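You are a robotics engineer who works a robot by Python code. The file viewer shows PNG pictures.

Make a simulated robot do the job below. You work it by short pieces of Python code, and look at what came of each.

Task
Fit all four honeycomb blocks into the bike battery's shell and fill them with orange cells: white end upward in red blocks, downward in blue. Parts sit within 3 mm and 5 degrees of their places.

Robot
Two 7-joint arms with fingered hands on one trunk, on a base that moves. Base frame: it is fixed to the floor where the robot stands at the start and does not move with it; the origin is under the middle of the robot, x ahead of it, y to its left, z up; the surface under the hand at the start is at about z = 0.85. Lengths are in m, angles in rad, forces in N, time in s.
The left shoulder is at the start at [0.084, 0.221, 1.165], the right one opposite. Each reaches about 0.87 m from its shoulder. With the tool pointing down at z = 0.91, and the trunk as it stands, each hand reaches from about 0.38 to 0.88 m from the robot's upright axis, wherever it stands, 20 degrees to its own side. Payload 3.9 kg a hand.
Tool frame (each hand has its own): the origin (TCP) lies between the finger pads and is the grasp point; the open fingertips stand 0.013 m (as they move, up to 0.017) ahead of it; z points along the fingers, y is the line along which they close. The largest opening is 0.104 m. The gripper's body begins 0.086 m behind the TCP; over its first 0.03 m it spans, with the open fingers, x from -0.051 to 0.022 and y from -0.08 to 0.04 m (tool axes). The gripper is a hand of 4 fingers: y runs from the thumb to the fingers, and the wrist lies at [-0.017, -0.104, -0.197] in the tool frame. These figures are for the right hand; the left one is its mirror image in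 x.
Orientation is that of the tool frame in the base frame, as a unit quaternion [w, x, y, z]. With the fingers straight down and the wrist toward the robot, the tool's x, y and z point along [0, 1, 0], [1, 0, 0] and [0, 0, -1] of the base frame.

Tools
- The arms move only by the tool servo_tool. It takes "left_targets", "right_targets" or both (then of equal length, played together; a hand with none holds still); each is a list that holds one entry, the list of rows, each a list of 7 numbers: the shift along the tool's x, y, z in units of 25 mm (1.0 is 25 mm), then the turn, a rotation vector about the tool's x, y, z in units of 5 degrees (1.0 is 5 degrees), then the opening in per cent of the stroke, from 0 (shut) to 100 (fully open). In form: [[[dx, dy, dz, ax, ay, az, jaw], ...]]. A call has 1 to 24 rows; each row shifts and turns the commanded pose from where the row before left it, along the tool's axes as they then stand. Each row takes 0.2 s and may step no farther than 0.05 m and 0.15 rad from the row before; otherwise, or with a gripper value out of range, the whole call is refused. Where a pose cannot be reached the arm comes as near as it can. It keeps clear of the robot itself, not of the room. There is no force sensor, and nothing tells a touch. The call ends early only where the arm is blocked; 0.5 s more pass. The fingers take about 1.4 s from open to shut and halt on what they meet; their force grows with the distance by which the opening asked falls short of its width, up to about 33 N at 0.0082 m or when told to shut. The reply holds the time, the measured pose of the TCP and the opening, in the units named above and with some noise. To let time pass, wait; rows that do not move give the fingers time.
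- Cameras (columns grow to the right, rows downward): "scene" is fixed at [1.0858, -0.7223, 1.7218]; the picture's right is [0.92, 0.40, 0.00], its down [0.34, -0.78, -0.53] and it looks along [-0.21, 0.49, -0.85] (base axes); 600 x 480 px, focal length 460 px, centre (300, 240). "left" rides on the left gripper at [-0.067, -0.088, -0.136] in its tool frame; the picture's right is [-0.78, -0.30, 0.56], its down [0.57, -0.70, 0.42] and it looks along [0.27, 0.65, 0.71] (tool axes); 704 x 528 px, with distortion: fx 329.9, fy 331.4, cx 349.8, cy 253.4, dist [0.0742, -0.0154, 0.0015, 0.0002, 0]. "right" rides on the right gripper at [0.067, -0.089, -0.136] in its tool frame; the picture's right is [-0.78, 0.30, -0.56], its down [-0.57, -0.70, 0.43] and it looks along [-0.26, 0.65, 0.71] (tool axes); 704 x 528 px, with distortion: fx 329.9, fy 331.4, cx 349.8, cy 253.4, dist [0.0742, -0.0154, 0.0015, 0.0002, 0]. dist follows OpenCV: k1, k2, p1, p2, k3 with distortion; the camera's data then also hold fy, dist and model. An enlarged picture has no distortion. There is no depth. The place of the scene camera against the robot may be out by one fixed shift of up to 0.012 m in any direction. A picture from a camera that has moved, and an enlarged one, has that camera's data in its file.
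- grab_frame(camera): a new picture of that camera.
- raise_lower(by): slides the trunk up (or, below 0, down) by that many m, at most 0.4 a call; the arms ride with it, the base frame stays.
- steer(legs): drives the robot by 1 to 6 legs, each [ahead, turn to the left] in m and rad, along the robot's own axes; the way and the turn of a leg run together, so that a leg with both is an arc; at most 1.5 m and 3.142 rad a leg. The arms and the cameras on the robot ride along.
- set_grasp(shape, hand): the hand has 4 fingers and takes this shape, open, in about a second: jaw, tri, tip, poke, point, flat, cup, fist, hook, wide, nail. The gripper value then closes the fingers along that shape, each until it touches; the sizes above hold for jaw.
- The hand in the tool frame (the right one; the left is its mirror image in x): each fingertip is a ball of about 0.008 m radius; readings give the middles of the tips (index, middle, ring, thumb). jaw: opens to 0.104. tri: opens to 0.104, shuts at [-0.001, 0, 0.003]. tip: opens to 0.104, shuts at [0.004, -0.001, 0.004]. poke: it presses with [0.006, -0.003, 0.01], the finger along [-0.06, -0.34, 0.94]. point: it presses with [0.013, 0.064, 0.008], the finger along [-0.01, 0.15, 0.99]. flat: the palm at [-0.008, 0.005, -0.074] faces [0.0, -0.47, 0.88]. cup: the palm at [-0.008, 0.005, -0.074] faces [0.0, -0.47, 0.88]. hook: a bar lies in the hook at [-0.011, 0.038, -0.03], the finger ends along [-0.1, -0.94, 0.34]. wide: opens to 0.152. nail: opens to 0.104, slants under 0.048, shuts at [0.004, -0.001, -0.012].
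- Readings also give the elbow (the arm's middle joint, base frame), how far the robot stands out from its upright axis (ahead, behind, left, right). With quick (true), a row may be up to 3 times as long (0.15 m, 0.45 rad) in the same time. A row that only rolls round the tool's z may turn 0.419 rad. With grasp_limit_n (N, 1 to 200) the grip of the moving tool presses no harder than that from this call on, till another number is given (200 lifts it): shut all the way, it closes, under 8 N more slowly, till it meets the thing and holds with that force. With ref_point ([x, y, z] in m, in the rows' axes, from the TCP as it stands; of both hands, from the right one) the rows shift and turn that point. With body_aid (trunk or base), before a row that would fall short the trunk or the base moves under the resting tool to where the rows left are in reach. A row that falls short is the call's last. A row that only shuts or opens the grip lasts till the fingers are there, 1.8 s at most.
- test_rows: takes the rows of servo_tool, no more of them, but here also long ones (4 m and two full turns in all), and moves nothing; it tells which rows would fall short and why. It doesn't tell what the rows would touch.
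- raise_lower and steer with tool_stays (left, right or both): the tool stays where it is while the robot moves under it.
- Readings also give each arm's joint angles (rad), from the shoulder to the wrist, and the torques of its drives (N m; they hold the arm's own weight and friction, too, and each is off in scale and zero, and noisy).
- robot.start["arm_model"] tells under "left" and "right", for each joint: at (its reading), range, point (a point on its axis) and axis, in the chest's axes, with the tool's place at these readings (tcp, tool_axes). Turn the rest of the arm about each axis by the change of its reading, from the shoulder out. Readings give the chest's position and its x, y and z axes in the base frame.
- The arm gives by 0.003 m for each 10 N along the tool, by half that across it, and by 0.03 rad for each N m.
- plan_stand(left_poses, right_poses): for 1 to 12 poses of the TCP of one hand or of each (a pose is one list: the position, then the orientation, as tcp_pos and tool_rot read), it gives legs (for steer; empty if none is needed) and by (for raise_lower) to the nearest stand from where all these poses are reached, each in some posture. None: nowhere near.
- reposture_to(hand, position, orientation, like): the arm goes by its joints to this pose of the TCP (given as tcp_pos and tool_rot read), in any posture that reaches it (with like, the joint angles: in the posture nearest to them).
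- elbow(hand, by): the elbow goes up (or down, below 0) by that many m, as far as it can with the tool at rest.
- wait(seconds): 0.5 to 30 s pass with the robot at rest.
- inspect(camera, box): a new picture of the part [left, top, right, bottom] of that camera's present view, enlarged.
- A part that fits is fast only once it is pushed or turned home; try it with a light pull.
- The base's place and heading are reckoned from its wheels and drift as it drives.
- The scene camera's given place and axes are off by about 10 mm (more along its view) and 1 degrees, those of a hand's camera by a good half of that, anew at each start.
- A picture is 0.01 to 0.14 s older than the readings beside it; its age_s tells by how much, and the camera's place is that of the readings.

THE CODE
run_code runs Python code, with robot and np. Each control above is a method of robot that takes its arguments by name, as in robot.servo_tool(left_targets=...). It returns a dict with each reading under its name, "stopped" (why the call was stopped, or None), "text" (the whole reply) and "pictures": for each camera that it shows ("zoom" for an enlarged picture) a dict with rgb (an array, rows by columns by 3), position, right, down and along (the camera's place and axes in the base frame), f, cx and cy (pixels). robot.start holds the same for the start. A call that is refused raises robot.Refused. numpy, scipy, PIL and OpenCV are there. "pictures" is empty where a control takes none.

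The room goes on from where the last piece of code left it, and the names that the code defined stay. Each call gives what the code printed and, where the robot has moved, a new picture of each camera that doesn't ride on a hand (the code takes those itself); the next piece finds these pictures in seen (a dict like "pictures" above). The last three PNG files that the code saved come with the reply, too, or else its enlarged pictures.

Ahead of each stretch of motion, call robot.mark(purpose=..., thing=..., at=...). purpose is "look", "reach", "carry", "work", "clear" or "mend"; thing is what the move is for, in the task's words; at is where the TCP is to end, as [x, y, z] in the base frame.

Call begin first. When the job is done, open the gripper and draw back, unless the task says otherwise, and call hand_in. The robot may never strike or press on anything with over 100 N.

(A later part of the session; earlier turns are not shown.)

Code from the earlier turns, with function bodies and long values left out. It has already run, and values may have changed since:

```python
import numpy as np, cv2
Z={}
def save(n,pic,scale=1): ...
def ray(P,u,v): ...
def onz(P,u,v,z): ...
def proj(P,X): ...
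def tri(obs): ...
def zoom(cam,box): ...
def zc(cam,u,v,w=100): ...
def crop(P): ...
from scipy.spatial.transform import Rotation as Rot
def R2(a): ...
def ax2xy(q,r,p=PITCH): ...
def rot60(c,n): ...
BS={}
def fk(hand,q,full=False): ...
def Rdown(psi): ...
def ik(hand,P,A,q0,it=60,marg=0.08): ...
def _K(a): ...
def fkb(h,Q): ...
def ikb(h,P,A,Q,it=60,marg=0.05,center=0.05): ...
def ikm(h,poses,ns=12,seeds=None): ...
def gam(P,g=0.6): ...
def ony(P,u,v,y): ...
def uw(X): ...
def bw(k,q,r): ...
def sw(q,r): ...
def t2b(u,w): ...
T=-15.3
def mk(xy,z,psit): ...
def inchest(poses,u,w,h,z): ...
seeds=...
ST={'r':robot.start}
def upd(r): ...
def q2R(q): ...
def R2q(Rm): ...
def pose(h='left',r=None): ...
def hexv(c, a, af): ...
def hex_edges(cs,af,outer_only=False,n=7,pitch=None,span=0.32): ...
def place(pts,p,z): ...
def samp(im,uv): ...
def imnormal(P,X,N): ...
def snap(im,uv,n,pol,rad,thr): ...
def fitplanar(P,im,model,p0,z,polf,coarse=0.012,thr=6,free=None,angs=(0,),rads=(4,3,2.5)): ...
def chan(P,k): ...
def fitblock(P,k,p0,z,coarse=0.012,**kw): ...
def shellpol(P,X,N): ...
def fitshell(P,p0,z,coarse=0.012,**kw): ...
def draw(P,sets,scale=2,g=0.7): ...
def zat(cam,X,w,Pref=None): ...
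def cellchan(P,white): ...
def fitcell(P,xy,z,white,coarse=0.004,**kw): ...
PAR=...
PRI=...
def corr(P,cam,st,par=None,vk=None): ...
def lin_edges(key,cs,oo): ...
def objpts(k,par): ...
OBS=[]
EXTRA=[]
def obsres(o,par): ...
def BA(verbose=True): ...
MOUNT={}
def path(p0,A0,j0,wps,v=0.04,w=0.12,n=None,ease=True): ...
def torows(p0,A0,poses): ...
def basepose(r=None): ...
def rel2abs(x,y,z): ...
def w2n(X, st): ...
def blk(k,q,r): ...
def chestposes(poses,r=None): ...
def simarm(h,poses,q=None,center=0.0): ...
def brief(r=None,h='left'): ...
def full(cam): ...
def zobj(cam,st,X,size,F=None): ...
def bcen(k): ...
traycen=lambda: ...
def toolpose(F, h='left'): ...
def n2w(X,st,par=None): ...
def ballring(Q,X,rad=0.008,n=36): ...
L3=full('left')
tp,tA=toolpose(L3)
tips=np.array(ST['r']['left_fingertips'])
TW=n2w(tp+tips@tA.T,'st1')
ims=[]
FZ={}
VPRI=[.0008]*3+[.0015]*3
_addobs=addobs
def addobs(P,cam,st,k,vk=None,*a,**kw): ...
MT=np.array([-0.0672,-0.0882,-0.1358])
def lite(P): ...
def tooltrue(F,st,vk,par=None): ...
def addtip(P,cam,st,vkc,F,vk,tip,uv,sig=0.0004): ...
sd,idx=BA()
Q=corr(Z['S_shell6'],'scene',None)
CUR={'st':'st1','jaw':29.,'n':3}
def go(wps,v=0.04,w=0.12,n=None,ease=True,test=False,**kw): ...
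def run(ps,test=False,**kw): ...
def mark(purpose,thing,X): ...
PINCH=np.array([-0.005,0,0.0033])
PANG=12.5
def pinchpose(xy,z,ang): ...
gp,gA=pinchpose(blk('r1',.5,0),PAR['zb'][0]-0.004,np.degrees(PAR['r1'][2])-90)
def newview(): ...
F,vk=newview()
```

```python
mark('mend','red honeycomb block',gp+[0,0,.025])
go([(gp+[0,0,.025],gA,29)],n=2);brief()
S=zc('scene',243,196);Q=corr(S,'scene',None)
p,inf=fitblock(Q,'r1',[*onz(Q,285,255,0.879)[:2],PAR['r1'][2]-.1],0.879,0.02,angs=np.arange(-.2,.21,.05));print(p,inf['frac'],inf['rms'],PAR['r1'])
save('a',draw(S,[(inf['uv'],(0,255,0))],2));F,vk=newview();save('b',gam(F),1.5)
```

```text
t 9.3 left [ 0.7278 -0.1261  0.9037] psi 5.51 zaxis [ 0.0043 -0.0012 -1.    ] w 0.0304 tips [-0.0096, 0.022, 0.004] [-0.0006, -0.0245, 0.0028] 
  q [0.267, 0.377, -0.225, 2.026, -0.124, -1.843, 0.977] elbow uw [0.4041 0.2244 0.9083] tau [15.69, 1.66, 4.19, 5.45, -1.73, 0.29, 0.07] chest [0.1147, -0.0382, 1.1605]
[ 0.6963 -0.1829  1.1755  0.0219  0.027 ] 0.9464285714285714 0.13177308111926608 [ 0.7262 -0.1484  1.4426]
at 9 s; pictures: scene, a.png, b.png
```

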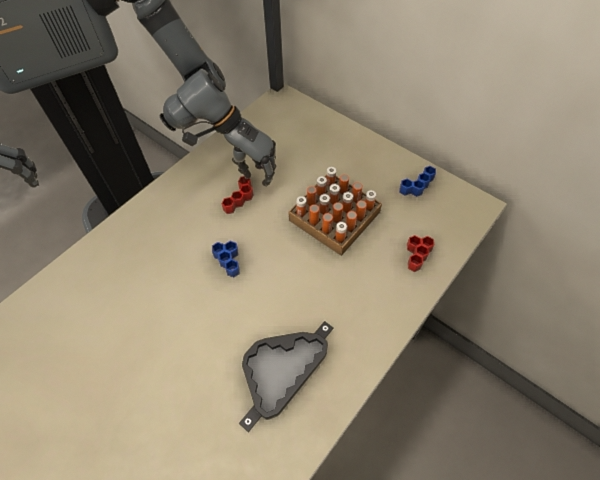

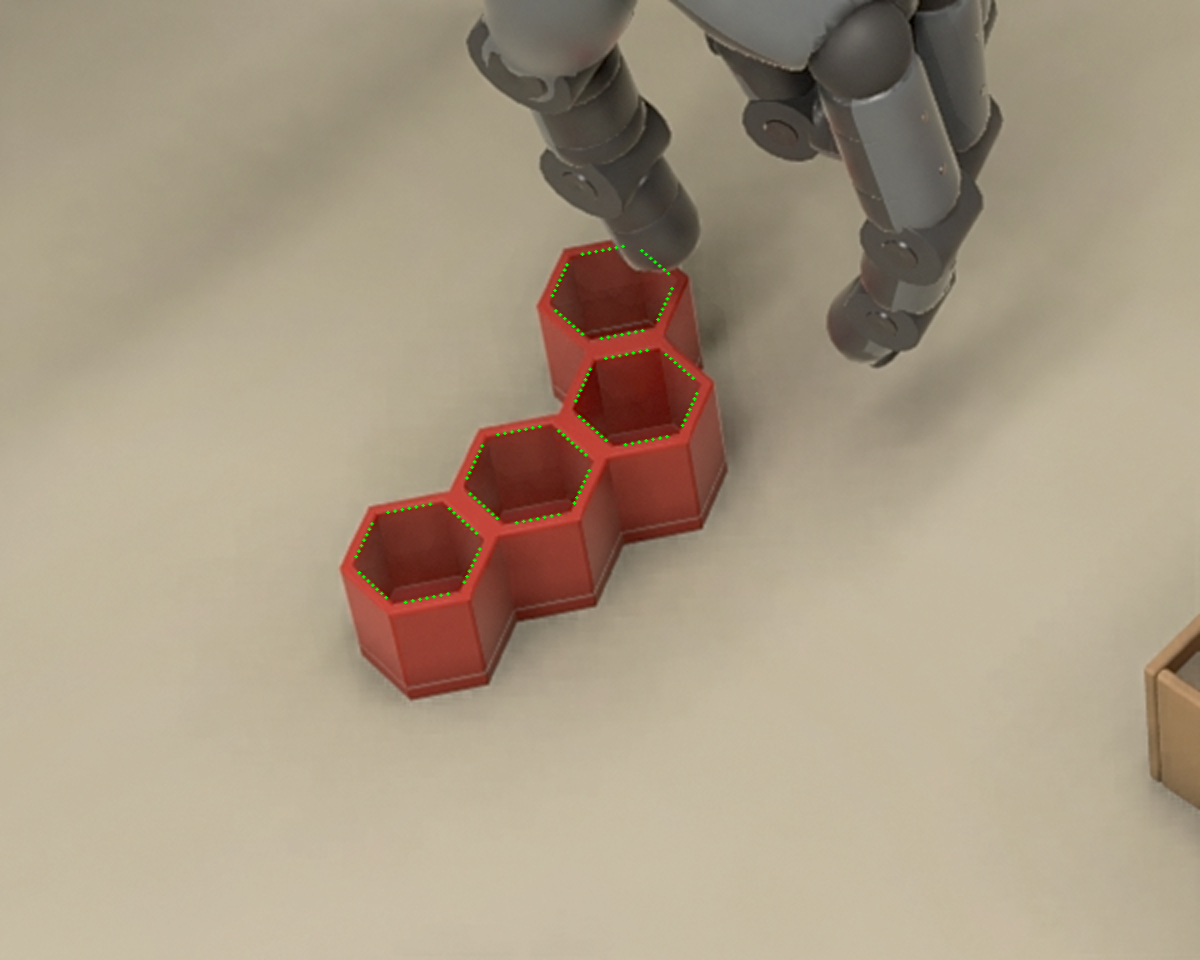

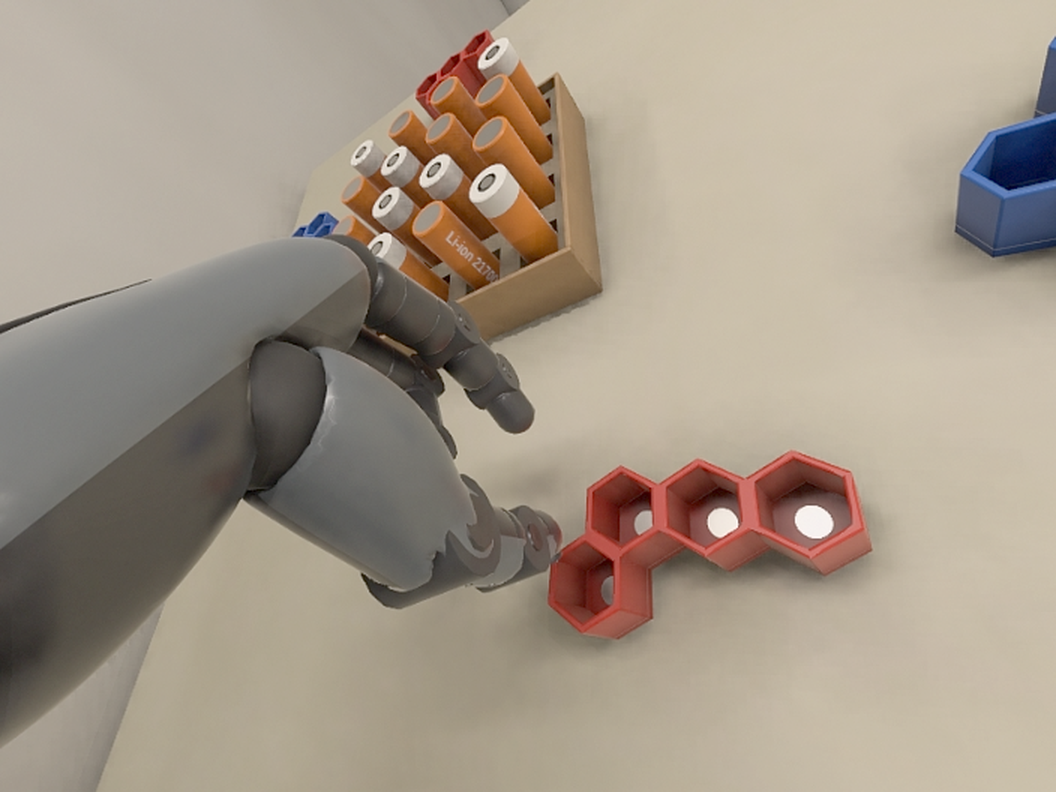

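```python
BS['r0']=BS['r1'];PAR['r0']=PAR['r1'].copy()
for o in OBS:
    if o['k']=='r1':o['k']='r0'
PAR['r1']=p[:3].copy()
addobs(S,'scene',None,'r1')
P=zobj('left','st1',bcen('r1'),0.13,F);addobs(P,'left','st1','r1',vk)
P=zobj('left','st1',traycen(),0.2,F)
for k in [(0,3),(1,3),(2,3),(3,3),(0,2),(1,2),(2,2),(3,2),(1,1),(2,1)]: addobs(P,'left','st1',k,vk,quiet=True)
BA(False);print(PAR[vk]*1e3,PAR['r1'])
tp,tA=tooltrue(F,'st1',vk);print('true',tp,'cmd',CUR['p'],Rot.from_matrix(tA@CUR['A'].T).as_rotvec())
CUR['p'],CUR['A']=tp,tA
gp,gA=pinchpose(blk('r1',.5,0),PAR['zb'][0]-0.004,np.degrees(PAR['r1'][2])-90)
mark('mend','red honeycomb block',gp)
go([(gp+[0,0,.019],gA,29)],v=0.025);brief()
F,vk=newview()
S=zobj('scene',None,bcen('r1'),.1);addobs(S,'scene',None,'r1')
P=zobj('left','st1',bcen('r1'),0.13,F);addobs(P,'left','st1','r1',vk)
P2=zobj('left','st1',traycen(),0.2,F)
for k in [(0,3),(1,3),(2,3),(3,3),(0,2),(1,2),(2,2),(3,2),(1,1),(2,1)]: addobs(P2,'left','st1',k,vk,quiet=True)
BA(False);tp,tA=tooltrue(F,'st1',vk);print('true',tp,'cmd',CUR['p'],Rot.from_matrix(tA@CUR['A'].T).as_rotvec())
save('a',gam(F),1.5);save('b',gam(S),1.5)
```

```text
scene r1 d mm [ 0.05 -0.07] [1.1755 0.0219 0.027 ] frac 0.95 rms 0.13 
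left r1 d mm [-1.14  0.99] [1.1758 0.0218 0.0266] frac 0.8 rms 0.37 
[ 0.2826 -0.9832  1.303   0.5851 -1.1602  0.0063] [ 0.6964 -0.1828  1.1763]
true [ 0.7261 -0.1316  0.9041] cmd [ 0.7275 -0.1301  0.9034] [ 0.0005 -0.0013 -0.0004]
t 10.5 left [ 0.7053 -0.1602  0.8955] psi -9.33 zaxis [ 0.0011 -0.0043 -1.    ] w 0.0303 tips [-0.0096, 0.022, 0.004] [-0.0006, -0.0245, 0.0028] 
  q [0.241, 0.384, -0.276, 2.075, -0.035, -1.744, 0.838] elbow uw [0.3964 0.229  0.9063] tau [13.82, 0.94, 3.89, 4.8, -1.61, 0.33, 0.0] chest [0.115, -0.0382, 1.1606]
scene r1 d mm [-0.07 -0.02] [1.1795 0.022  0.027 ] frac 0.71 rms 0.21 
left r1 d mm [0.13 0.41] [1.1715 0.022  0.027 ] frac 0.64 rms 0.45 
true [ 0.7037 -0.1653  0.8968] cmd [ 0.7025 -0.1654  0.8969] [0.0001 0.0018 0.0035]
at 10 s; pictures: scene, a.png, b.png
```

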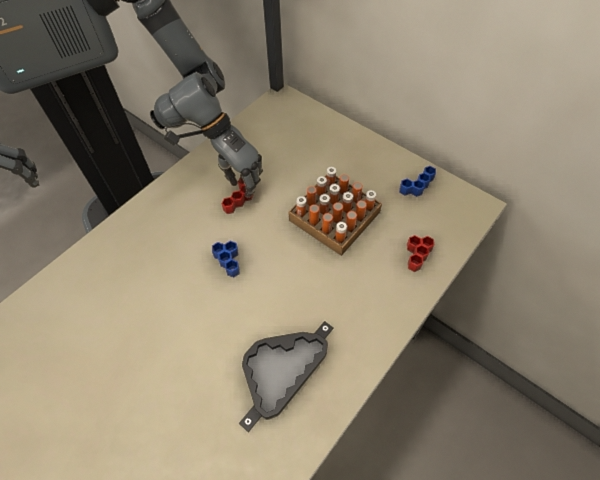

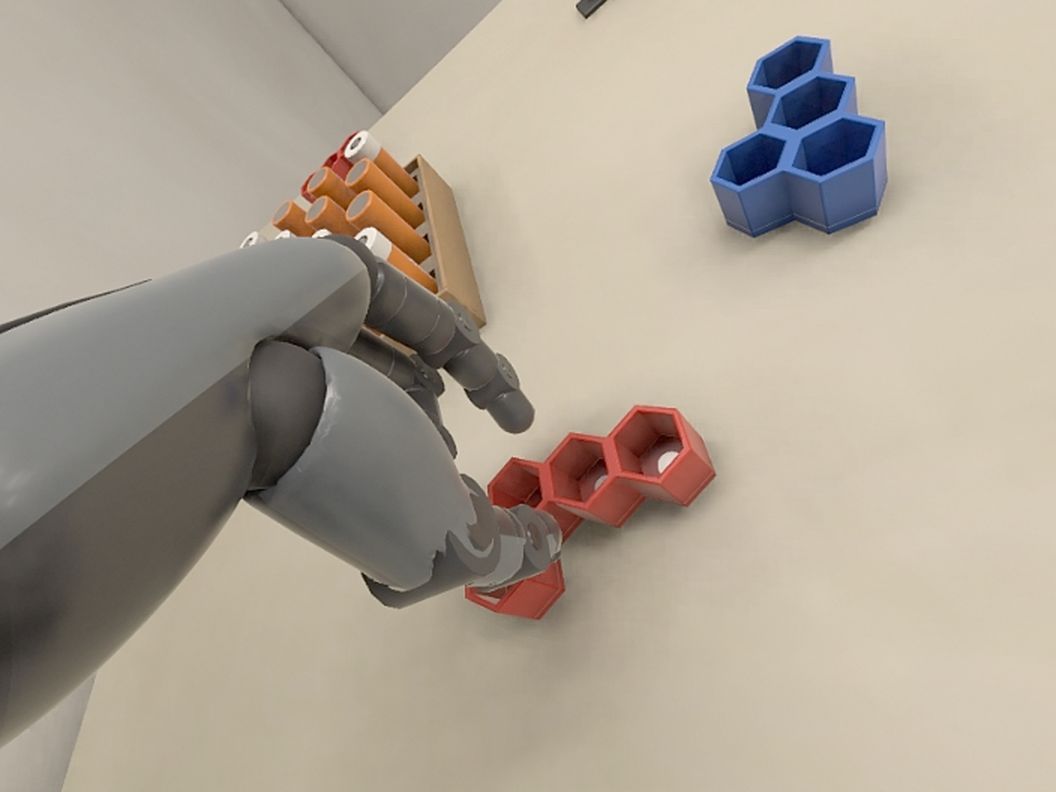

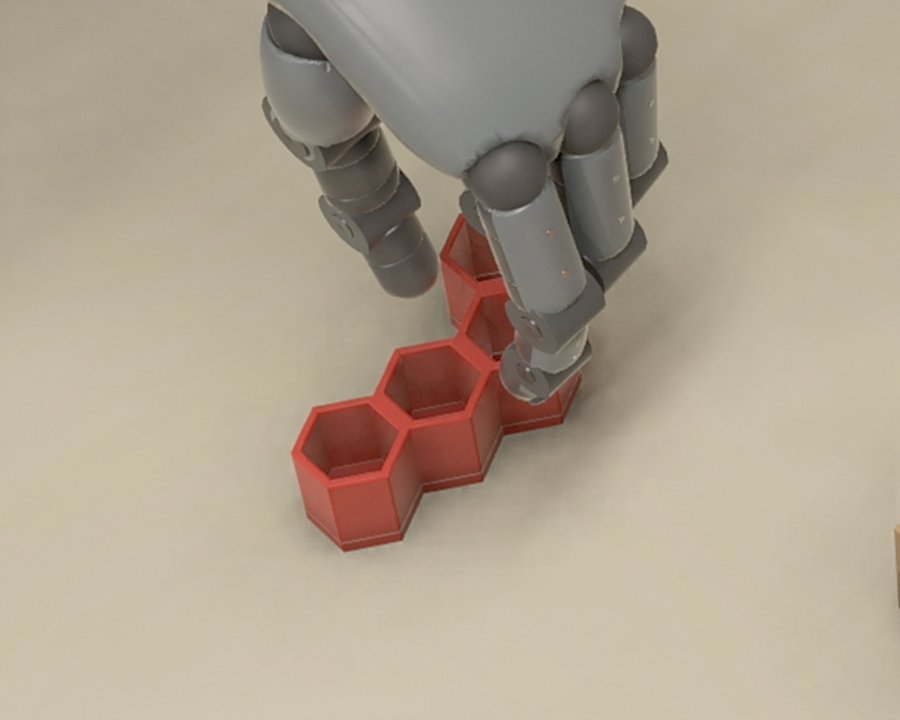

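```python
P=zobj('left','st1',bcen('b1'),0.13,F);addobs(P,'left','st1','b1',vk)
BA(False);tp,tA=tooltrue(F,'st1',vk);print('true',tp,'cmd',CUR['p'],Rot.from_matrix(tA@CUR['A'].T).as_rotvec(),PAR['zb'])
CUR['p'],CUR['A']=tp,tA
gp,gA=pinchpose(blk('r1',.5,0),PAR['zb'][0]-0.0042,np.degrees(PAR['r1'][2])-90)
mark('reach','red honeycomb block',gp)
go([(gp,gA,29)],n=2);brief()
r=run([(gp,gA,0)],grasp_limit_n=12);brief()
F,vk=newview()
save('a',gam(zobj('left','st1',gp,0.1)),1.5);save('b',gam(zobj('right','st1',gp,0.08)),1.5);save('c',gam(zobj('scene','st1',gp,0.08)),1.5)
```

```text
left b1 d mm [-0.41  0.57] [2.6355 0.0219 0.0269] frac 1.0 rms 0.15 
true [ 0.7037 -0.1653  0.8967] cmd [ 0.7025 -0.1654  0.8969] [-0.0008  0.0018  0.0034] [0.8786]
t 11.5 left [ 0.7044 -0.1587  0.878 ] psi -9.33 zaxis [ 0.0039 -0.0046 -1.    ] w 0.0303 tips [-0.0096, 0.022, 0.004] [-0.0006, -0.0245, 0.0028] 
  q [0.204, 0.396, -0.298, 2.061, -0.044, -1.693, 0.862] elbow uw [0.385  0.2356 0.9022] tau [14.28, 1.48, 4.0, 5.38, -1.73, 0.36, 0.08] chest [0.115, -0.0383, 1.1608]
t 13.0 left [ 0.7045 -0.1586  0.878 ] psi -9.33 zaxis [ 0.0039 -0.0046 -1.    ] w 0.014 tips [-0.008, 0.0151, 0.0042] [0.0014, -0.0142, 0.0032] 
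  q [0.204, 0.396, -0.297, 2.061, -0.044, -1.691, 0.862] elbow uw [0.385  0.2356 0.9022] tau [14.48, 1.62, 3.72, 5.55, -1.83, 0.34, 0.03] chest [0.1151, -0.0383, 1.1608]
at 13 s; pictures: scene, a.png, b.png, c.png
```

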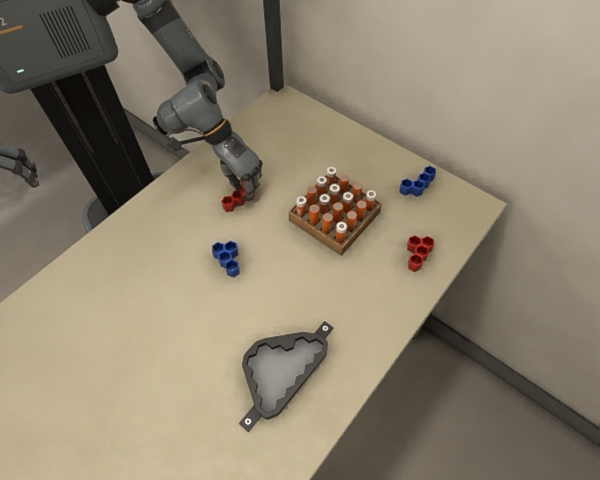

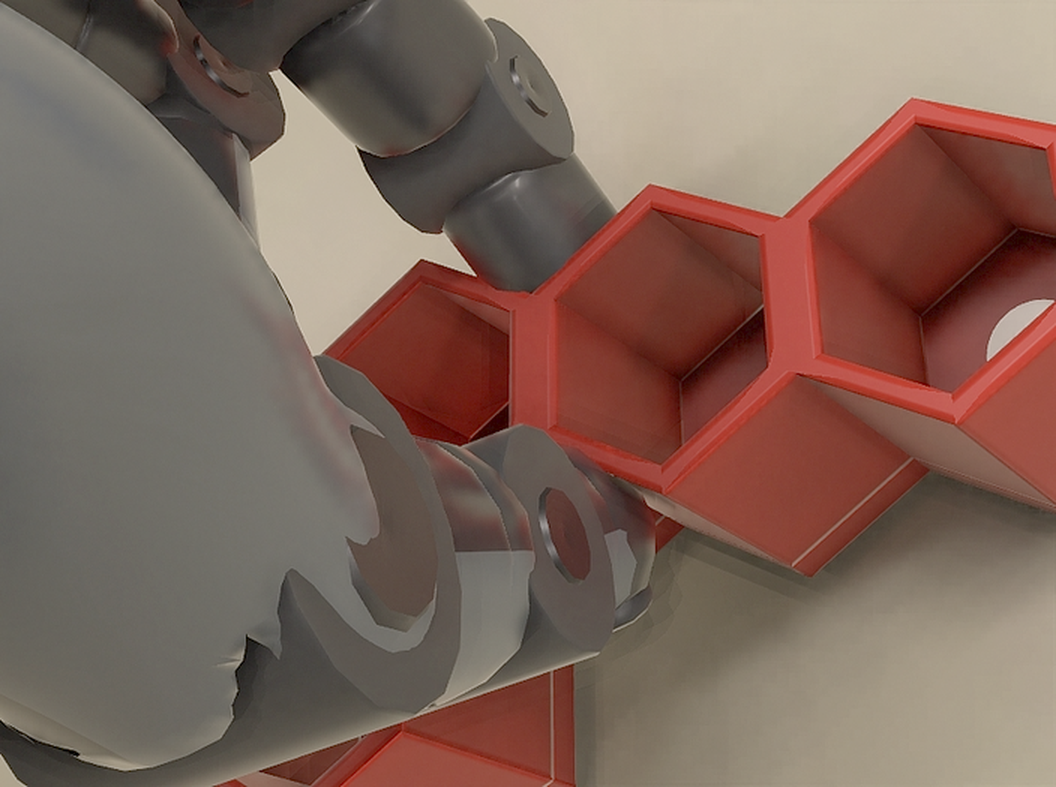

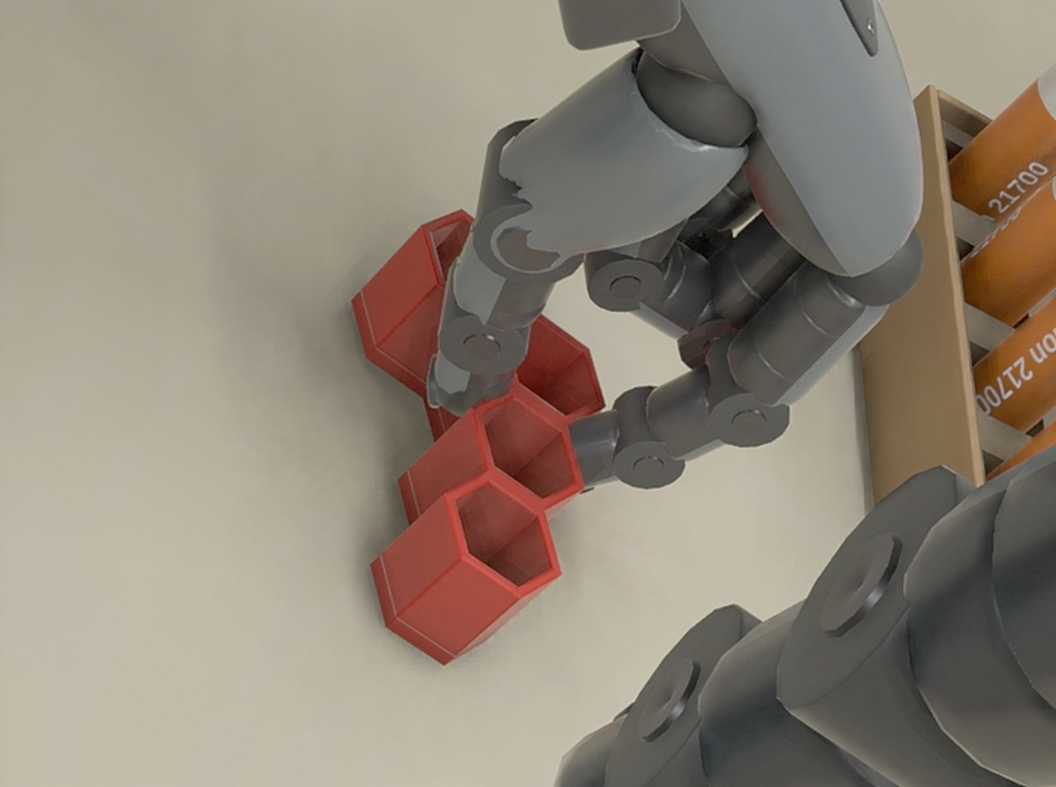

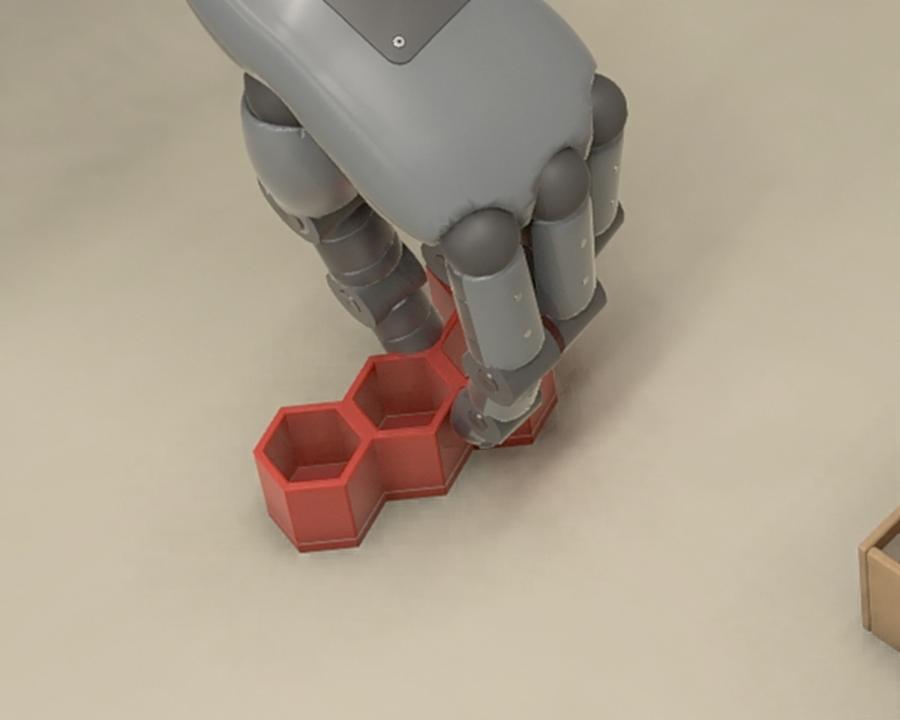

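```python
PANG=17.
def shl(q,r): return PAR['shell'][:2]+R2(PAR['shell'][2])@ax2xy(q,r,PAR['pitch'][0])
sa=np.degrees(PAR['shell'][2])
tgt,tA1=pinchpose(shl(2.5,1.5),0.879,sa-150)
mark('carry','red honeycomb block',tgt)
mid=np.array([0.815,-0.31,0.97])
go([(gp+[0,0,.03],gA,0),(gp+[0.03,-0.04,.075],Rdown(-16),0),(mid,Rdown(-35),0)],v=0.035);brief()
ang=lambda k:np.degrees(PAR[k][2])
G={'r1':[pinchpose(shl(2.5,1.5),z,sa-150) for z in (.93,.879)],
'b2h':[pinchpose(blk('b2',1,-.5),z,ang('b2')+150) for z in (.97,.875)]+[pinchpose(shl(3,.5),z,sa-30) for z in (.97,.879)],
'r2a':[pinchpose(blk('r2',.5,0),z,ang('r2')-90) for z in (.95,.875)]+[pinchpose(shl(1.5,0),z,sa-90) for z in (.95,.879)],
'b1h':[pinchpose(blk('b1',0,-.5),z,ang('b1')-210) for z in (.95,.875)]+[pinchpose(shl(.5,1.5),z,sa-150) for z in (.95,.879)],
'tray':[pinchpose(PAR[k],z,-60) for k in [(0,0),(0,3),(3,0),(3,3)] for z in (0.92,1.01)],
'shell':[pinchpose(shl(*k),z,-60) for k in [(0,0),(5,0),(0,3)] for z in (0.93,1.01)]}
allp=sum(G.values(),[])
def wristdist(poses,u,w,h):
    cp=inchest(poses,u,w,h,1.16);return [np.linalg.norm(p+a@[0.017,-0.104,-0.197]-[0.075,0.222,0.003]) for p,a in cp]
for h,u,w in [(-60,.22,-.06),(-60,.22,-.093),(-60,.22,-.12),(-70,.235,-.1),(-52,.215,-.08)]:
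    Q,s=ikm('left',inchest(allp,u,w,h,1.16),seeds=seeds+[ST['r']['left_joint angles']]);d=np.array(wristdist(allp,u,w,h))
    i=0;out=''
    for k in G: sl=slice(i,i+len(G[k]));out+=f" {k}:{np.round(s[sl].min(),2)}/{d[sl].min():.2f}-{d[sl].max():.3f}"; i+=len(G[k])
    print(h,u,w,out)
F,vk=newview();save('a',gam(F),1.5)
```

```text
t 15.1 left [ 0.8194 -0.3038  0.9698] psi -34.46 zaxis [ 0.0053  0.0028 -1.    ] w 0.0131 tips [-0.0078, 0.014, 0.0034] [0.001, -0.0133, 0.0019] 
  q [0.822, 0.391, -0.265, 1.426, 0.333, -1.503, 0.45] elbow uw [0.5238 0.1506 1.0037] tau [23.61, 3.58, 4.22, 5.25, -1.69, 0.54, 0.06] chest [0.1152, -0.0384, 1.1608]
-60 0.22 -0.06  r1:0.87/0.54-0.549 b2h:0.2/0.57-0.646 r2a:0.72/0.58-0.600 b1h:0.26/0.29-0.562 tray:0.51/0.37-0.512 shell:0.73/0.51-0.588
-60 0.22 -0.093  r1:0.83/0.54-0.544 b2h:0.28/0.58-0.632 r2a:0.72/0.57-0.609 b1h:0.26/0.29-0.554 tray:0.51/0.38-0.529 shell:0.7/0.50-0.577
-60 0.22 -0.12  r1:0.81/0.54-0.541 b2h:0.31/0.59-0.621 r2a:0.76/0.56-0.618 b1h:0.27/0.29-0.548 tray:0.5/0.39-0.544 shell:0.68/0.49-0.569
-70 0.235 -0.1  r1:0.69/0.52-0.521 b2h:0.33/0.59-0.596 r2a:0.74/0.53-0.608 b1h:0.23/0.27-0.526 tray:0.47/0.39-0.541 shell:0.57/0.47-0.545
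-52 0.215 -0.08  r1:1.09/0.56-0.565 b2h:-0.01/0.58-0.663 r2a:0.69/0.60-0.610 b1h:0.19/0.31-0.578 tray:0.45/0.37-0.518 shell:0.89/0.52-0.605
at 15 s; pictures: scene, a.png
```

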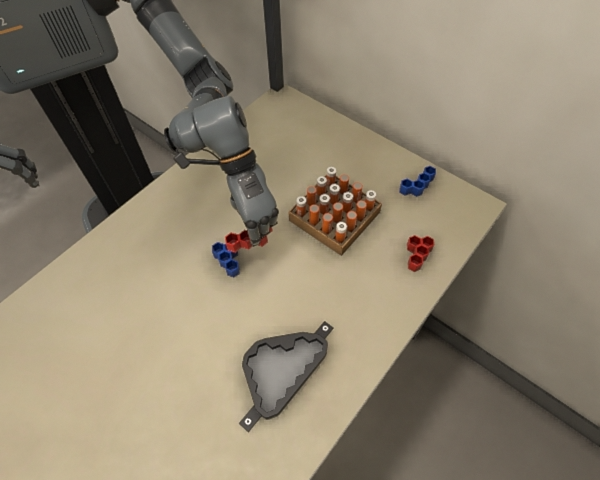

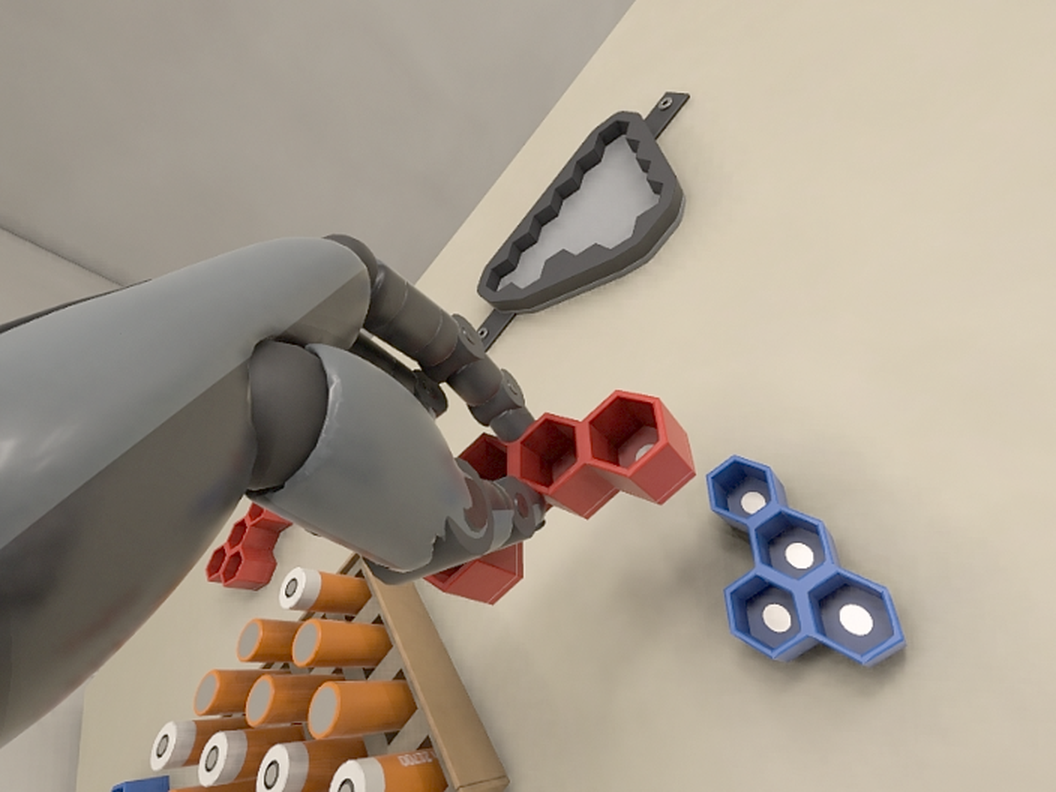

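```python
shellcen=lambda:[*shl(1.8,1.1),0.87]
P=zobj('left','st1',shellcen(),0.2,F);addobs(P,'left','st1','shell',vk,.004)
P=zobj('left','st1',bcen('b1'),0.11,F);addobs(P,'left','st1','b1',vk,.004)
P=zobj('left','st1',bcen('r2'),0.13,F);addobs(P,'left','st1','r2',vk,.004)
P=zobj('left','st1',[*PAR[(2,2)],.92],0.2,F)
for k in [(3,3),(2,3),(1,3),(3,2),(2,2),(1,2),(3,1),(2,1),(3,0)]: addobs(P,'left','st1',k,vk,quiet=True)
sd,idx=BA();tp,tA=tooltrue(F,'st1',vk);print('true',tp,'cmd',CUR['p'],Rot.from_matrix(tA@CUR['A'].T).as_rotvec())
CUR['p'],CUR['A']=tp,tA
def simseq(q,seq,stand,show=True):
    q=np.array([q]);o=np.array([*t2b(*stand[:2]),1.16]);Rz=Rot.from_euler('z',stand[2]+T,degrees=True).as_matrix()
    for name,(p,A) in seq:
        p0,A0=fkb('left',q)[:2];ps=path(Rz@p0[0]+o,Rz@A0[0],0,[(p,A,0)],ease=False)
        for pp,AA,_ in ps: q,e=ikb('left',(Rz.T@(pp-o))[None],(Rz.T@AA)[None],q,it=9,marg=0.0,center=0)
        if show:print(name,np.round(q[0],2),round(e[0],4),'elbow',np.round(uw(Rz@fkb('left',q)[2][0,3]+o),3))
    return q[0]
def swivel(q,dz):
    q=np.array([q]);p,A,pts,_=fkb('left',q);z0=pts[0,3,2]
    for _ in range(400):
        _,_,pts,axs=fkb('left',q)
        if pts[0,3,2]-z0>dz:break
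        J=np.concatenate([np.cross(axs[0],p[0]-pts[0]),axs[0]],1).T;nv=np.linalg.svd(J)[2][-1]
        if fkb('left',q+nv*.01)[2][0,3,2]<pts[0,3,2]:nv=-nv
        q,_=ikb('left',p,A,q+nv*.02,it=3,marg=0,center=0)
    return q[0]
for dz in (0.0,0.1):
    q=swivel(ST['r']['left_joint angles'],dz);print('dz',dz,q)
    for f in np.linspace(0,1,7)[1:]:
        hh=-21.6-45*f;ch=0.147*np.sin(np.radians(22.5*f))/np.sin(np.radians(22.5));m=np.radians(-21.6-22.5*f)
        stand=(0.1216+ch*np.cos(m),-0.0083+ch*np.sin(m),hh)
        q=simseq(q,[('drive',(CUR['p'],CUR['A']))],stand,f>.99)
    simseq(q,[(k,p) for k in G for p in G[k][1::2]],stand)
```

```text
left shell d mm [ 2.25 -2.33] [1.3014 0.0273 0.0273] frac 0.87 rms 0.37 
left b1 d mm [-0.62  0.41] [2.6377 0.0221 0.0271] frac 0.94 rms 0.21 
left r2 d mm [1.18 1.64] [1.384  0.022  0.0272] frac 0.9 rms 0.21 
rms 0.178 worst [('left', 'vL6', 'r1', np.float64(0.52)), ('left', 'vL8', 'shell', np.float64(0.49)), ('left', 'vL5', 'r1', np.float64(0.42)), ('scene', None, 'shell', np.float64(0.4))]
left [ 2.84  3.36 -2.13  2.82  6.61  0.83] +- [0.65 0.61 0.68 1.24 1.04 1.57]
right [-3.33  3.69 -6.85  7.59  6.8   1.39] +- [0.9  0.87 1.18 1.45 1.24 1.76]
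scene [ 14.24   3.89   4.08   4.75 -12.24  -1.1 ] +- [1.91 1.13 2.14 0.36 1.22 1.88]
st1 [-2.83 -7.29 -8.91] +- [0.76 0.89 1.19]
st2 [0. 0. 0.] +- [4.   4.   9.95]
zb [878.8] +- [0.83]
zs [871.01] +- [0.84]
zc [924.8  924.61] +- [0.81 0.81]
pitch [27.01] +- [0.05]
afi [21.97] +- [0.04]
afs [27.36] +- [0.07]
rc [8.49 5.08] +- [0.02 0.01]
shell [ 962.74 -567.56 1300.36] +- [1.42 1.49 2.26]
r1 [ 696.45 -182.58 1175.83] +- [0.84 0.88 2.3 ]
b2 [ 1076.64    40.13 -1812.3 ] +- [1.36 1.47 2.43]
b1 [ 748.79 -336.43 2636.59] +- [0.96 0.99 2.25]
r2 [1126.42 -156.85 1383.54] +- [1.35 1.53 2.42]
mnt [0.09 0.02 0.02] +- [0.62 0.62 0.68]
r0 [ 726.3  -148.   1443.41] +- [0.86 0.9  2.25]
true [ 0.8154 -0.3095  0.9699] cmd [ 0.815 -0.31   0.97 ] [ 0.0054 -0.0035  0.0016]
dz 0.0 [ 0.8228  0.4011 -0.2752  1.4282  0.3437 -1.5004  0.4582]
drive [-0.32  0.39  1.05  2.4   0.56 -1.82  0.2 ] 0.0 elbow [0.546 0.041 0.912]
r1 [ 0.    0.76  0.75  1.51  0.73 -1.38 -0.21] 0.0 elbow [ 0.665 -0.021  0.964]
b2h [-0.26  0.92  1.31  0.87 -0.12 -1.44  1.12] 0.0 elbow [0.664 0.062 1.014]
b2h [ 0.65  0.72  0.53  0.77 -0.44 -1.85  1.71] 0.0 elbow [ 0.701 -0.187  1.022]
r2a [-0.14  1.02  1.13  0.82  0.32 -1.12  0.31] 0.0 elbow [0.692 0.033 1.032]
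r2a [ 0.34  0.66  0.52  1.27 -0.12 -1.49  0.86] 0.0 elbow [ 0.675 -0.124  0.965]
b1h [-0.49  0.11  0.82  2.47  0.45 -1.53  0.1 ] 0.0 elbow [0.45  0.049 0.901]
b1h [ 0.1   0.76  0.64  1.47  0.66 -1.35 -0.13] 0.0 elbow [ 0.674 -0.048  0.966]
tray [-0.57  0.55  1.74  1.91  1.11 -1.88 -0.4 ] 0.0 elbow [0.545 0.128 0.976]
tray [-0.46  0.5   1.55  2.18  1.02 -1.89 -0.16] 0.0 elbow [0.549 0.097 0.949]
tray [-0.55  0.85  1.6   1.49  1.04 -1.7  -0.46] 0.0 elbow [0.613 0.125 1.026]
tray [-0.44  0.77  1.41  1.77  0.96 -1.72 -0.22] 0.0 elbow [0.615 0.099 0.995]
shell [ 0.24  1.13  0.39  1.37  0.75 -1.43  0.33] 0.0 elbow [ 0.731 -0.051  1.059]
shell [-0.08  1.09  0.79  1.47  0.83 -1.48  0.13] 0.0 elbow [0.706 0.016 1.044]
shell [-0.05  1.01  0.63  1.77  0.74 -1.57  0.41] 0.0 elbow [0.698 0.003 1.02 ]
dz 0.1 [ 1.0419  0.8913 -0.8837  1.529   0.8487 -1.2394  0.8479]
drive [ 1.05  2.57 -1.8   2.36  1.17 -0.58  1.07] 0.0914 elbow [0.597 0.112 1.313]
r1 [ 1.18  2.02 -1.86  1.58  1.96 -0.34  0.05] 0.0 elbow [0.712 0.022 1.256]
b2h [ 0.93  1.92 -2.57  1.02  2.3  -0.63  1.55] 0.0 elbow [0.719 0.022 1.233]
b2h [ 1.26  1.51 -1.87  1.11  1.58 -1.49  2.35] 0.0 elbow [ 0.753 -0.112  1.205]
r2a [ 0.79  1.81 -2.22  0.8   2.81 -0.41  0.27] 0.0 elbow [ 0.733 -0.001  1.212]
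r2a [ 1.35  1.76 -2.01  1.5   1.15 -0.9   1.78] 0.0 elbow [ 0.741 -0.046  1.235]
b1h [ 0.55  2.57 -1.81  2.26 -0.84 -0.18  3.  ] 0.0054 elbow [0.601 0.063 1.363]
b1h [ 0.98  1.9  -1.81  1.28 -0.45  0.36  2.49] 0.0 elbow [ 0.728 -0.002  1.239]
tray [-0.72  2.47 -1.73  1.93  1.55  1.35  0.94] 0.0 elbow [ 0.682 -0.072  1.343]
tray [-0.68  2.57 -1.61  2.07  1.56  1.29  0.94] 0.0531 elbow [ 0.67  -0.091  1.357]
tray [-0.72  2.31 -1.61  1.52  1.51  1.23  1.21] 0.0 elbow [ 0.699 -0.037  1.316]
tray [-0.26  2.57 -1.61  1.79  1.25  0.84  1.27] 0.002 elbow [ 0.642 -0.045  1.382]
shell [-0.76  2.51 -0.51  1.23  0.4   0.46  2.52] 0.0 elbow [ 0.688 -0.113  1.332]
shell [-0.23  2.37 -1.01  1.39  0.39  0.47  2.23] 0.0 elbow [ 0.678 -0.031  1.343]
shell [-0.25  2.57 -0.86  1.69  0.31  0.28  2.44] 0.0 elbow [ 0.646 -0.065  1.382]
at 15 s; pictures: 120_zoom.png, 121_zoom.png, 122_zoom.png
```

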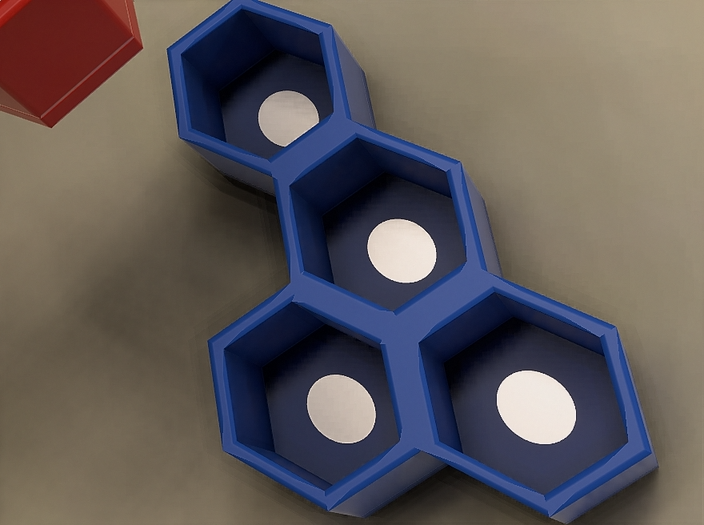

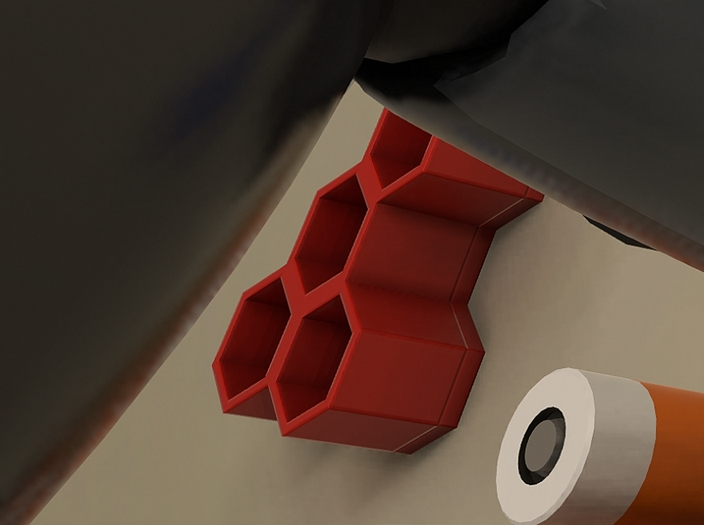

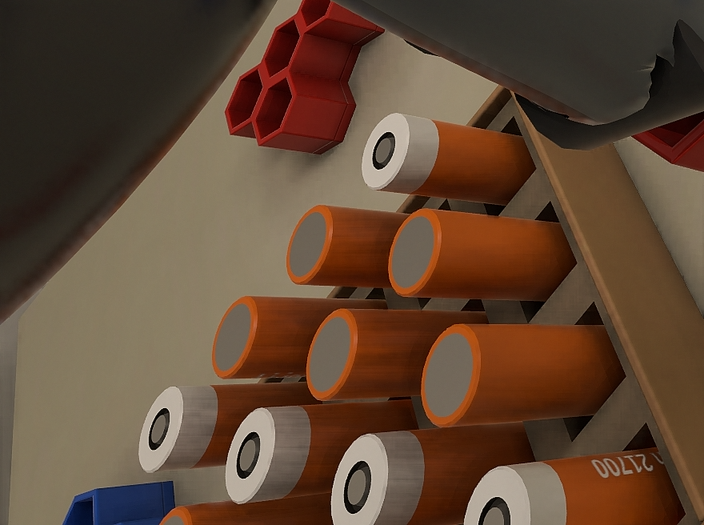

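```python
for dz in (0.025,0.045):
    q=swivel(ST['r']['left_joint angles'],dz);print('dz',dz,q)
    for f in np.linspace(0,1,7)[1:]:
        hh=-21.6-45*f;ch=0.147*np.sin(np.radians(22.5*f))/np.sin(np.radians(22.5));m=np.radians(-21.6-22.5*f)
        stand=(0.1216+ch*np.cos(m),-0.0083+ch*np.sin(m),hh)
        q=simseq(q,[('drive',(CUR['p'],CUR['A']))],stand,f>.6)
    simseq(q,[(k,p) for k in G for p in G[k][1::2]],stand)
```

```text
dz 0.025 [ 0.8568  0.5809 -0.4622  1.4659  0.5304 -1.4377  0.602 ]
drive [-0.22  0.82  0.49  2.25  0.63 -1.64  0.61] 0.0 elbow [0.573 0.178 0.973]
drive [-0.43  0.67  0.77  2.35  0.66 -1.65  0.51] 0.0 elbow [0.556 0.149 0.962]
drive [-0.58  0.49  1.02  2.41  0.73 -1.64  0.39] 0.0 elbow [0.534 0.112 0.956]
r1 [-0.16  0.9   0.64  1.53  0.9  -1.24 -0.08] 0.0 elbow [0.672 0.024 0.994]
b2h [-0.41  0.93  1.16  0.92  0.11 -1.46  1.23] 0.0 elbow [0.65  0.089 1.024]
b2h [ 0.57  0.82  0.32  0.83 -0.15 -1.91  1.8 ] 0.0 elbow [ 0.71  -0.16   1.024]
r2a [-0.3   1.06  0.97  0.86  0.53 -1.08  0.43] 0.0 elbow [0.682 0.061 1.043]
r2a [ 0.21  0.84  0.33  1.31  0.14 -1.5   1.04] 0.0 elbow [ 0.693 -0.076  0.985]
b1h [-0.77  0.32  0.72  2.48  0.58 -1.33  0.36] 0.0 elbow [0.461 0.132 0.96 ]
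b1h [-0.08  0.96  0.49  1.49  0.88 -1.2   0.04] 0.0 elbow [0.687 0.004 1.003]
tray [-0.86  0.5   1.63  1.93  1.34 -1.63 -0.31] 0.0 elbow [0.492 0.176 1.022]
tray [-0.8   0.49  1.48  2.2   1.23 -1.61 -0.04] 0.0 elbow [0.5   0.163 1.003]
tray [-0.81  0.83  1.51  1.51  1.28 -1.52 -0.38] 0.0 elbow [0.581 0.166 1.061]
tray [-0.74  0.8   1.36  1.79  1.19 -1.5  -0.1 ] 0.0 elbow [0.584 0.154 1.04 ]
shell [ 0.02  1.44  0.2   1.4   1.1  -1.2   0.52] 0.0 elbow [ 0.736 -0.001  1.13 ]
shell [-0.42  1.29  0.75  1.48  1.12 -1.26  0.28] 0.0 elbow [0.7   0.069 1.104]
shell [-0.41  1.3   0.63  1.78  1.02 -1.31  0.62] 0.0 elbow [0.702 0.065 1.103]
dz 0.045 [ 0.8963  0.686  -0.5827  1.4873  0.6367 -1.3854  0.6843]
drive [-0.37  0.99  0.51  2.26  0.74 -1.5   0.74] 0.0 elbow [0.577 0.217 1.02 ]
drive [-0.6   0.79  0.78  2.36  0.76 -1.52  0.63] 0.0 elbow [0.556 0.187 1.004]
drive [-0.76  0.57  1.01  2.42  0.82 -1.51  0.5 ] 0.0 elbow [0.529 0.15  0.996]
r1 [-0.28  1.02  0.57  1.53  1.02 -1.13  0.  ] 0.0 elbow [0.678 0.05  1.023]
b2h [-0.53  0.95  1.06  0.96  0.28 -1.46  1.32] 0.0 elbow [0.641 0.108 1.038]
b2h [ 0.52  0.9   0.15  0.87  0.08 -1.93  1.89] 0.0 elbow [ 0.718 -0.14   1.03 ]
r2a [-0.41  1.1   0.86  0.89  0.68 -1.04  0.52] 0.0 elbow [0.677 0.079 1.058]
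r2a [ 0.14  0.98  0.2   1.34  0.32 -1.48  1.18] 0.0 elbow [ 0.706 -0.047  1.01 ]
b1h [-0.95  0.48  0.69  2.48  0.63 -1.17  0.53] 0.0 elbow [0.475 0.175 1.016]
b1h [-0.2   1.13  0.38  1.5   1.04 -1.05  0.15] 0.0 elbow [0.698 0.034 1.045]
tray [-1.07  0.49  1.54  1.93  1.49 -1.44 -0.28] 0.0 elbow [0.463 0.201 1.067]
tray [-1.04  0.51  1.43  2.21  1.36 -1.4   0.01] 0.0 elbow [0.472 0.196 1.058]
tray [-0.99  0.84  1.44  1.51  1.44 -1.37 -0.35] 0.0 elbow [0.562 0.187 1.096]
tray [-0.96  0.84  1.33  1.79  1.34 -1.33 -0.05] 0.0 elbow [0.566 0.182 1.086]
shell [-0.14  1.83 -0.05  1.41  1.49 -0.87  0.63] 0.0 elbow [0.728 0.003 1.228]
shell [-0.63  1.4   0.78  1.48  1.27 -1.12  0.33] 0.0 elbow [0.697 0.083 1.144]
shell [-0.64  1.44  0.71  1.78  1.14 -1.16  0.69] 0.0 elbow [0.7   0.079 1.152]
at 15 s; pictures: none, as the robot has not moved
```

```python
mark('carry','red honeycomb block',tgt)
r=upd(robot.elbow(hand='left',by=0.03));brief()
r=upd(robot.steer(legs=[[0.151,-0.785]],tool_stays='left'));print(r['text'])
CUR['st']='st2';PAR['st2']=PAR['st1'].copy();PRI['st2']=[.02,.02,.03]
F,vk=newview();save('a',gam(F),1.5);save('b',gam(full('right')),1.5)
```

```text
t 16.2 left [ 0.8194 -0.3033  0.9689] psi -34.21 zaxis [ 0.0062  0.001  -1.    ] w 0.0131 tips [-0.0078, 0.014, 0.0034] [0.0003, -0.0152, 0.0033] 
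  q [0.871, 0.627, -0.517, 1.477, 0.574, -1.415, 0.642] elbow uw [0.5368 0.1996 1.0381] tau [23.49, 3.57, 6.42, 3.96, -1.69, 0.47, 0.03] chest [0.1158, -0.0386, 1.1598]
STOPPED stopped in leg 1: the robot was blocked (the scanner: something stands in the base's way); the commanded pose is now the measured one
t: 24.1
left_tcp_pos: [0.8199, -0.2986, 0.9687]
left_tool_rot: [0.003, 0.883, 0.47, 0.001]
left_grip_width: 0.0131
left_shape: tip
left_fingertips: [[-0.0078, 0.014, 0.0034], [0.0114, -0.002, -0.057], [0.031, -0.005, -0.0632], [-0.0005, -0.0134, 0.0022]]
left_joint angles: [-0.312, 0.852, 0.541, 2.272, 0.668, -1.583, 0.644]
left_joint torques: [6.48, 7.82, 6.15, 3.06, -1.61, 0.47, 0.04]
left_elbow: [0.597, 0.0403, 0.985]
right_tcp_pos: [0.2317, -0.6614, 1.129]
right_tool_rot: [0.001, 0.551, 0.835, 0.001]
right_grip_width: 0.1036
right_shape: jaw
right_fingertips: [[0.0118, 0.0585, 0.003], [-0.0106, 0.0601, 0.0045], [-0.0343, 0.0594, -0.0001], [-0.0004, -0.0602, 0.0011]]
right_joint angles: [-0.918, 2.512, 1.204, 1.541, 2.752, -1.241, -1.068]
right_joint torques: [13.29, 0.29, 6.64, -5.49, -0.21, 0.44, -0.02]
right_elbow: [-0.1014, -0.4701, 1.3352]
trunk travel left (down, up): [-0.613, 0.327]
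robot x, y, heading: [0.1831, -0.1158, -1.175]
stands out: [0.586, 0.235, 0.581, 0.474]
chest position: [0.1791, -0.1193, 1.1593]
chest axes: [[0.3864, -0.9223, -0.0001], [0.9223, 0.3864, -0.0001], [0.0002, -0.0001, 1.0]]
stopped in leg 1: the robot was blocked (the scanner: something stands in the base's way); the commanded pose is now the measured one
at 24 s; pictures: scene, a.png, b.png
```

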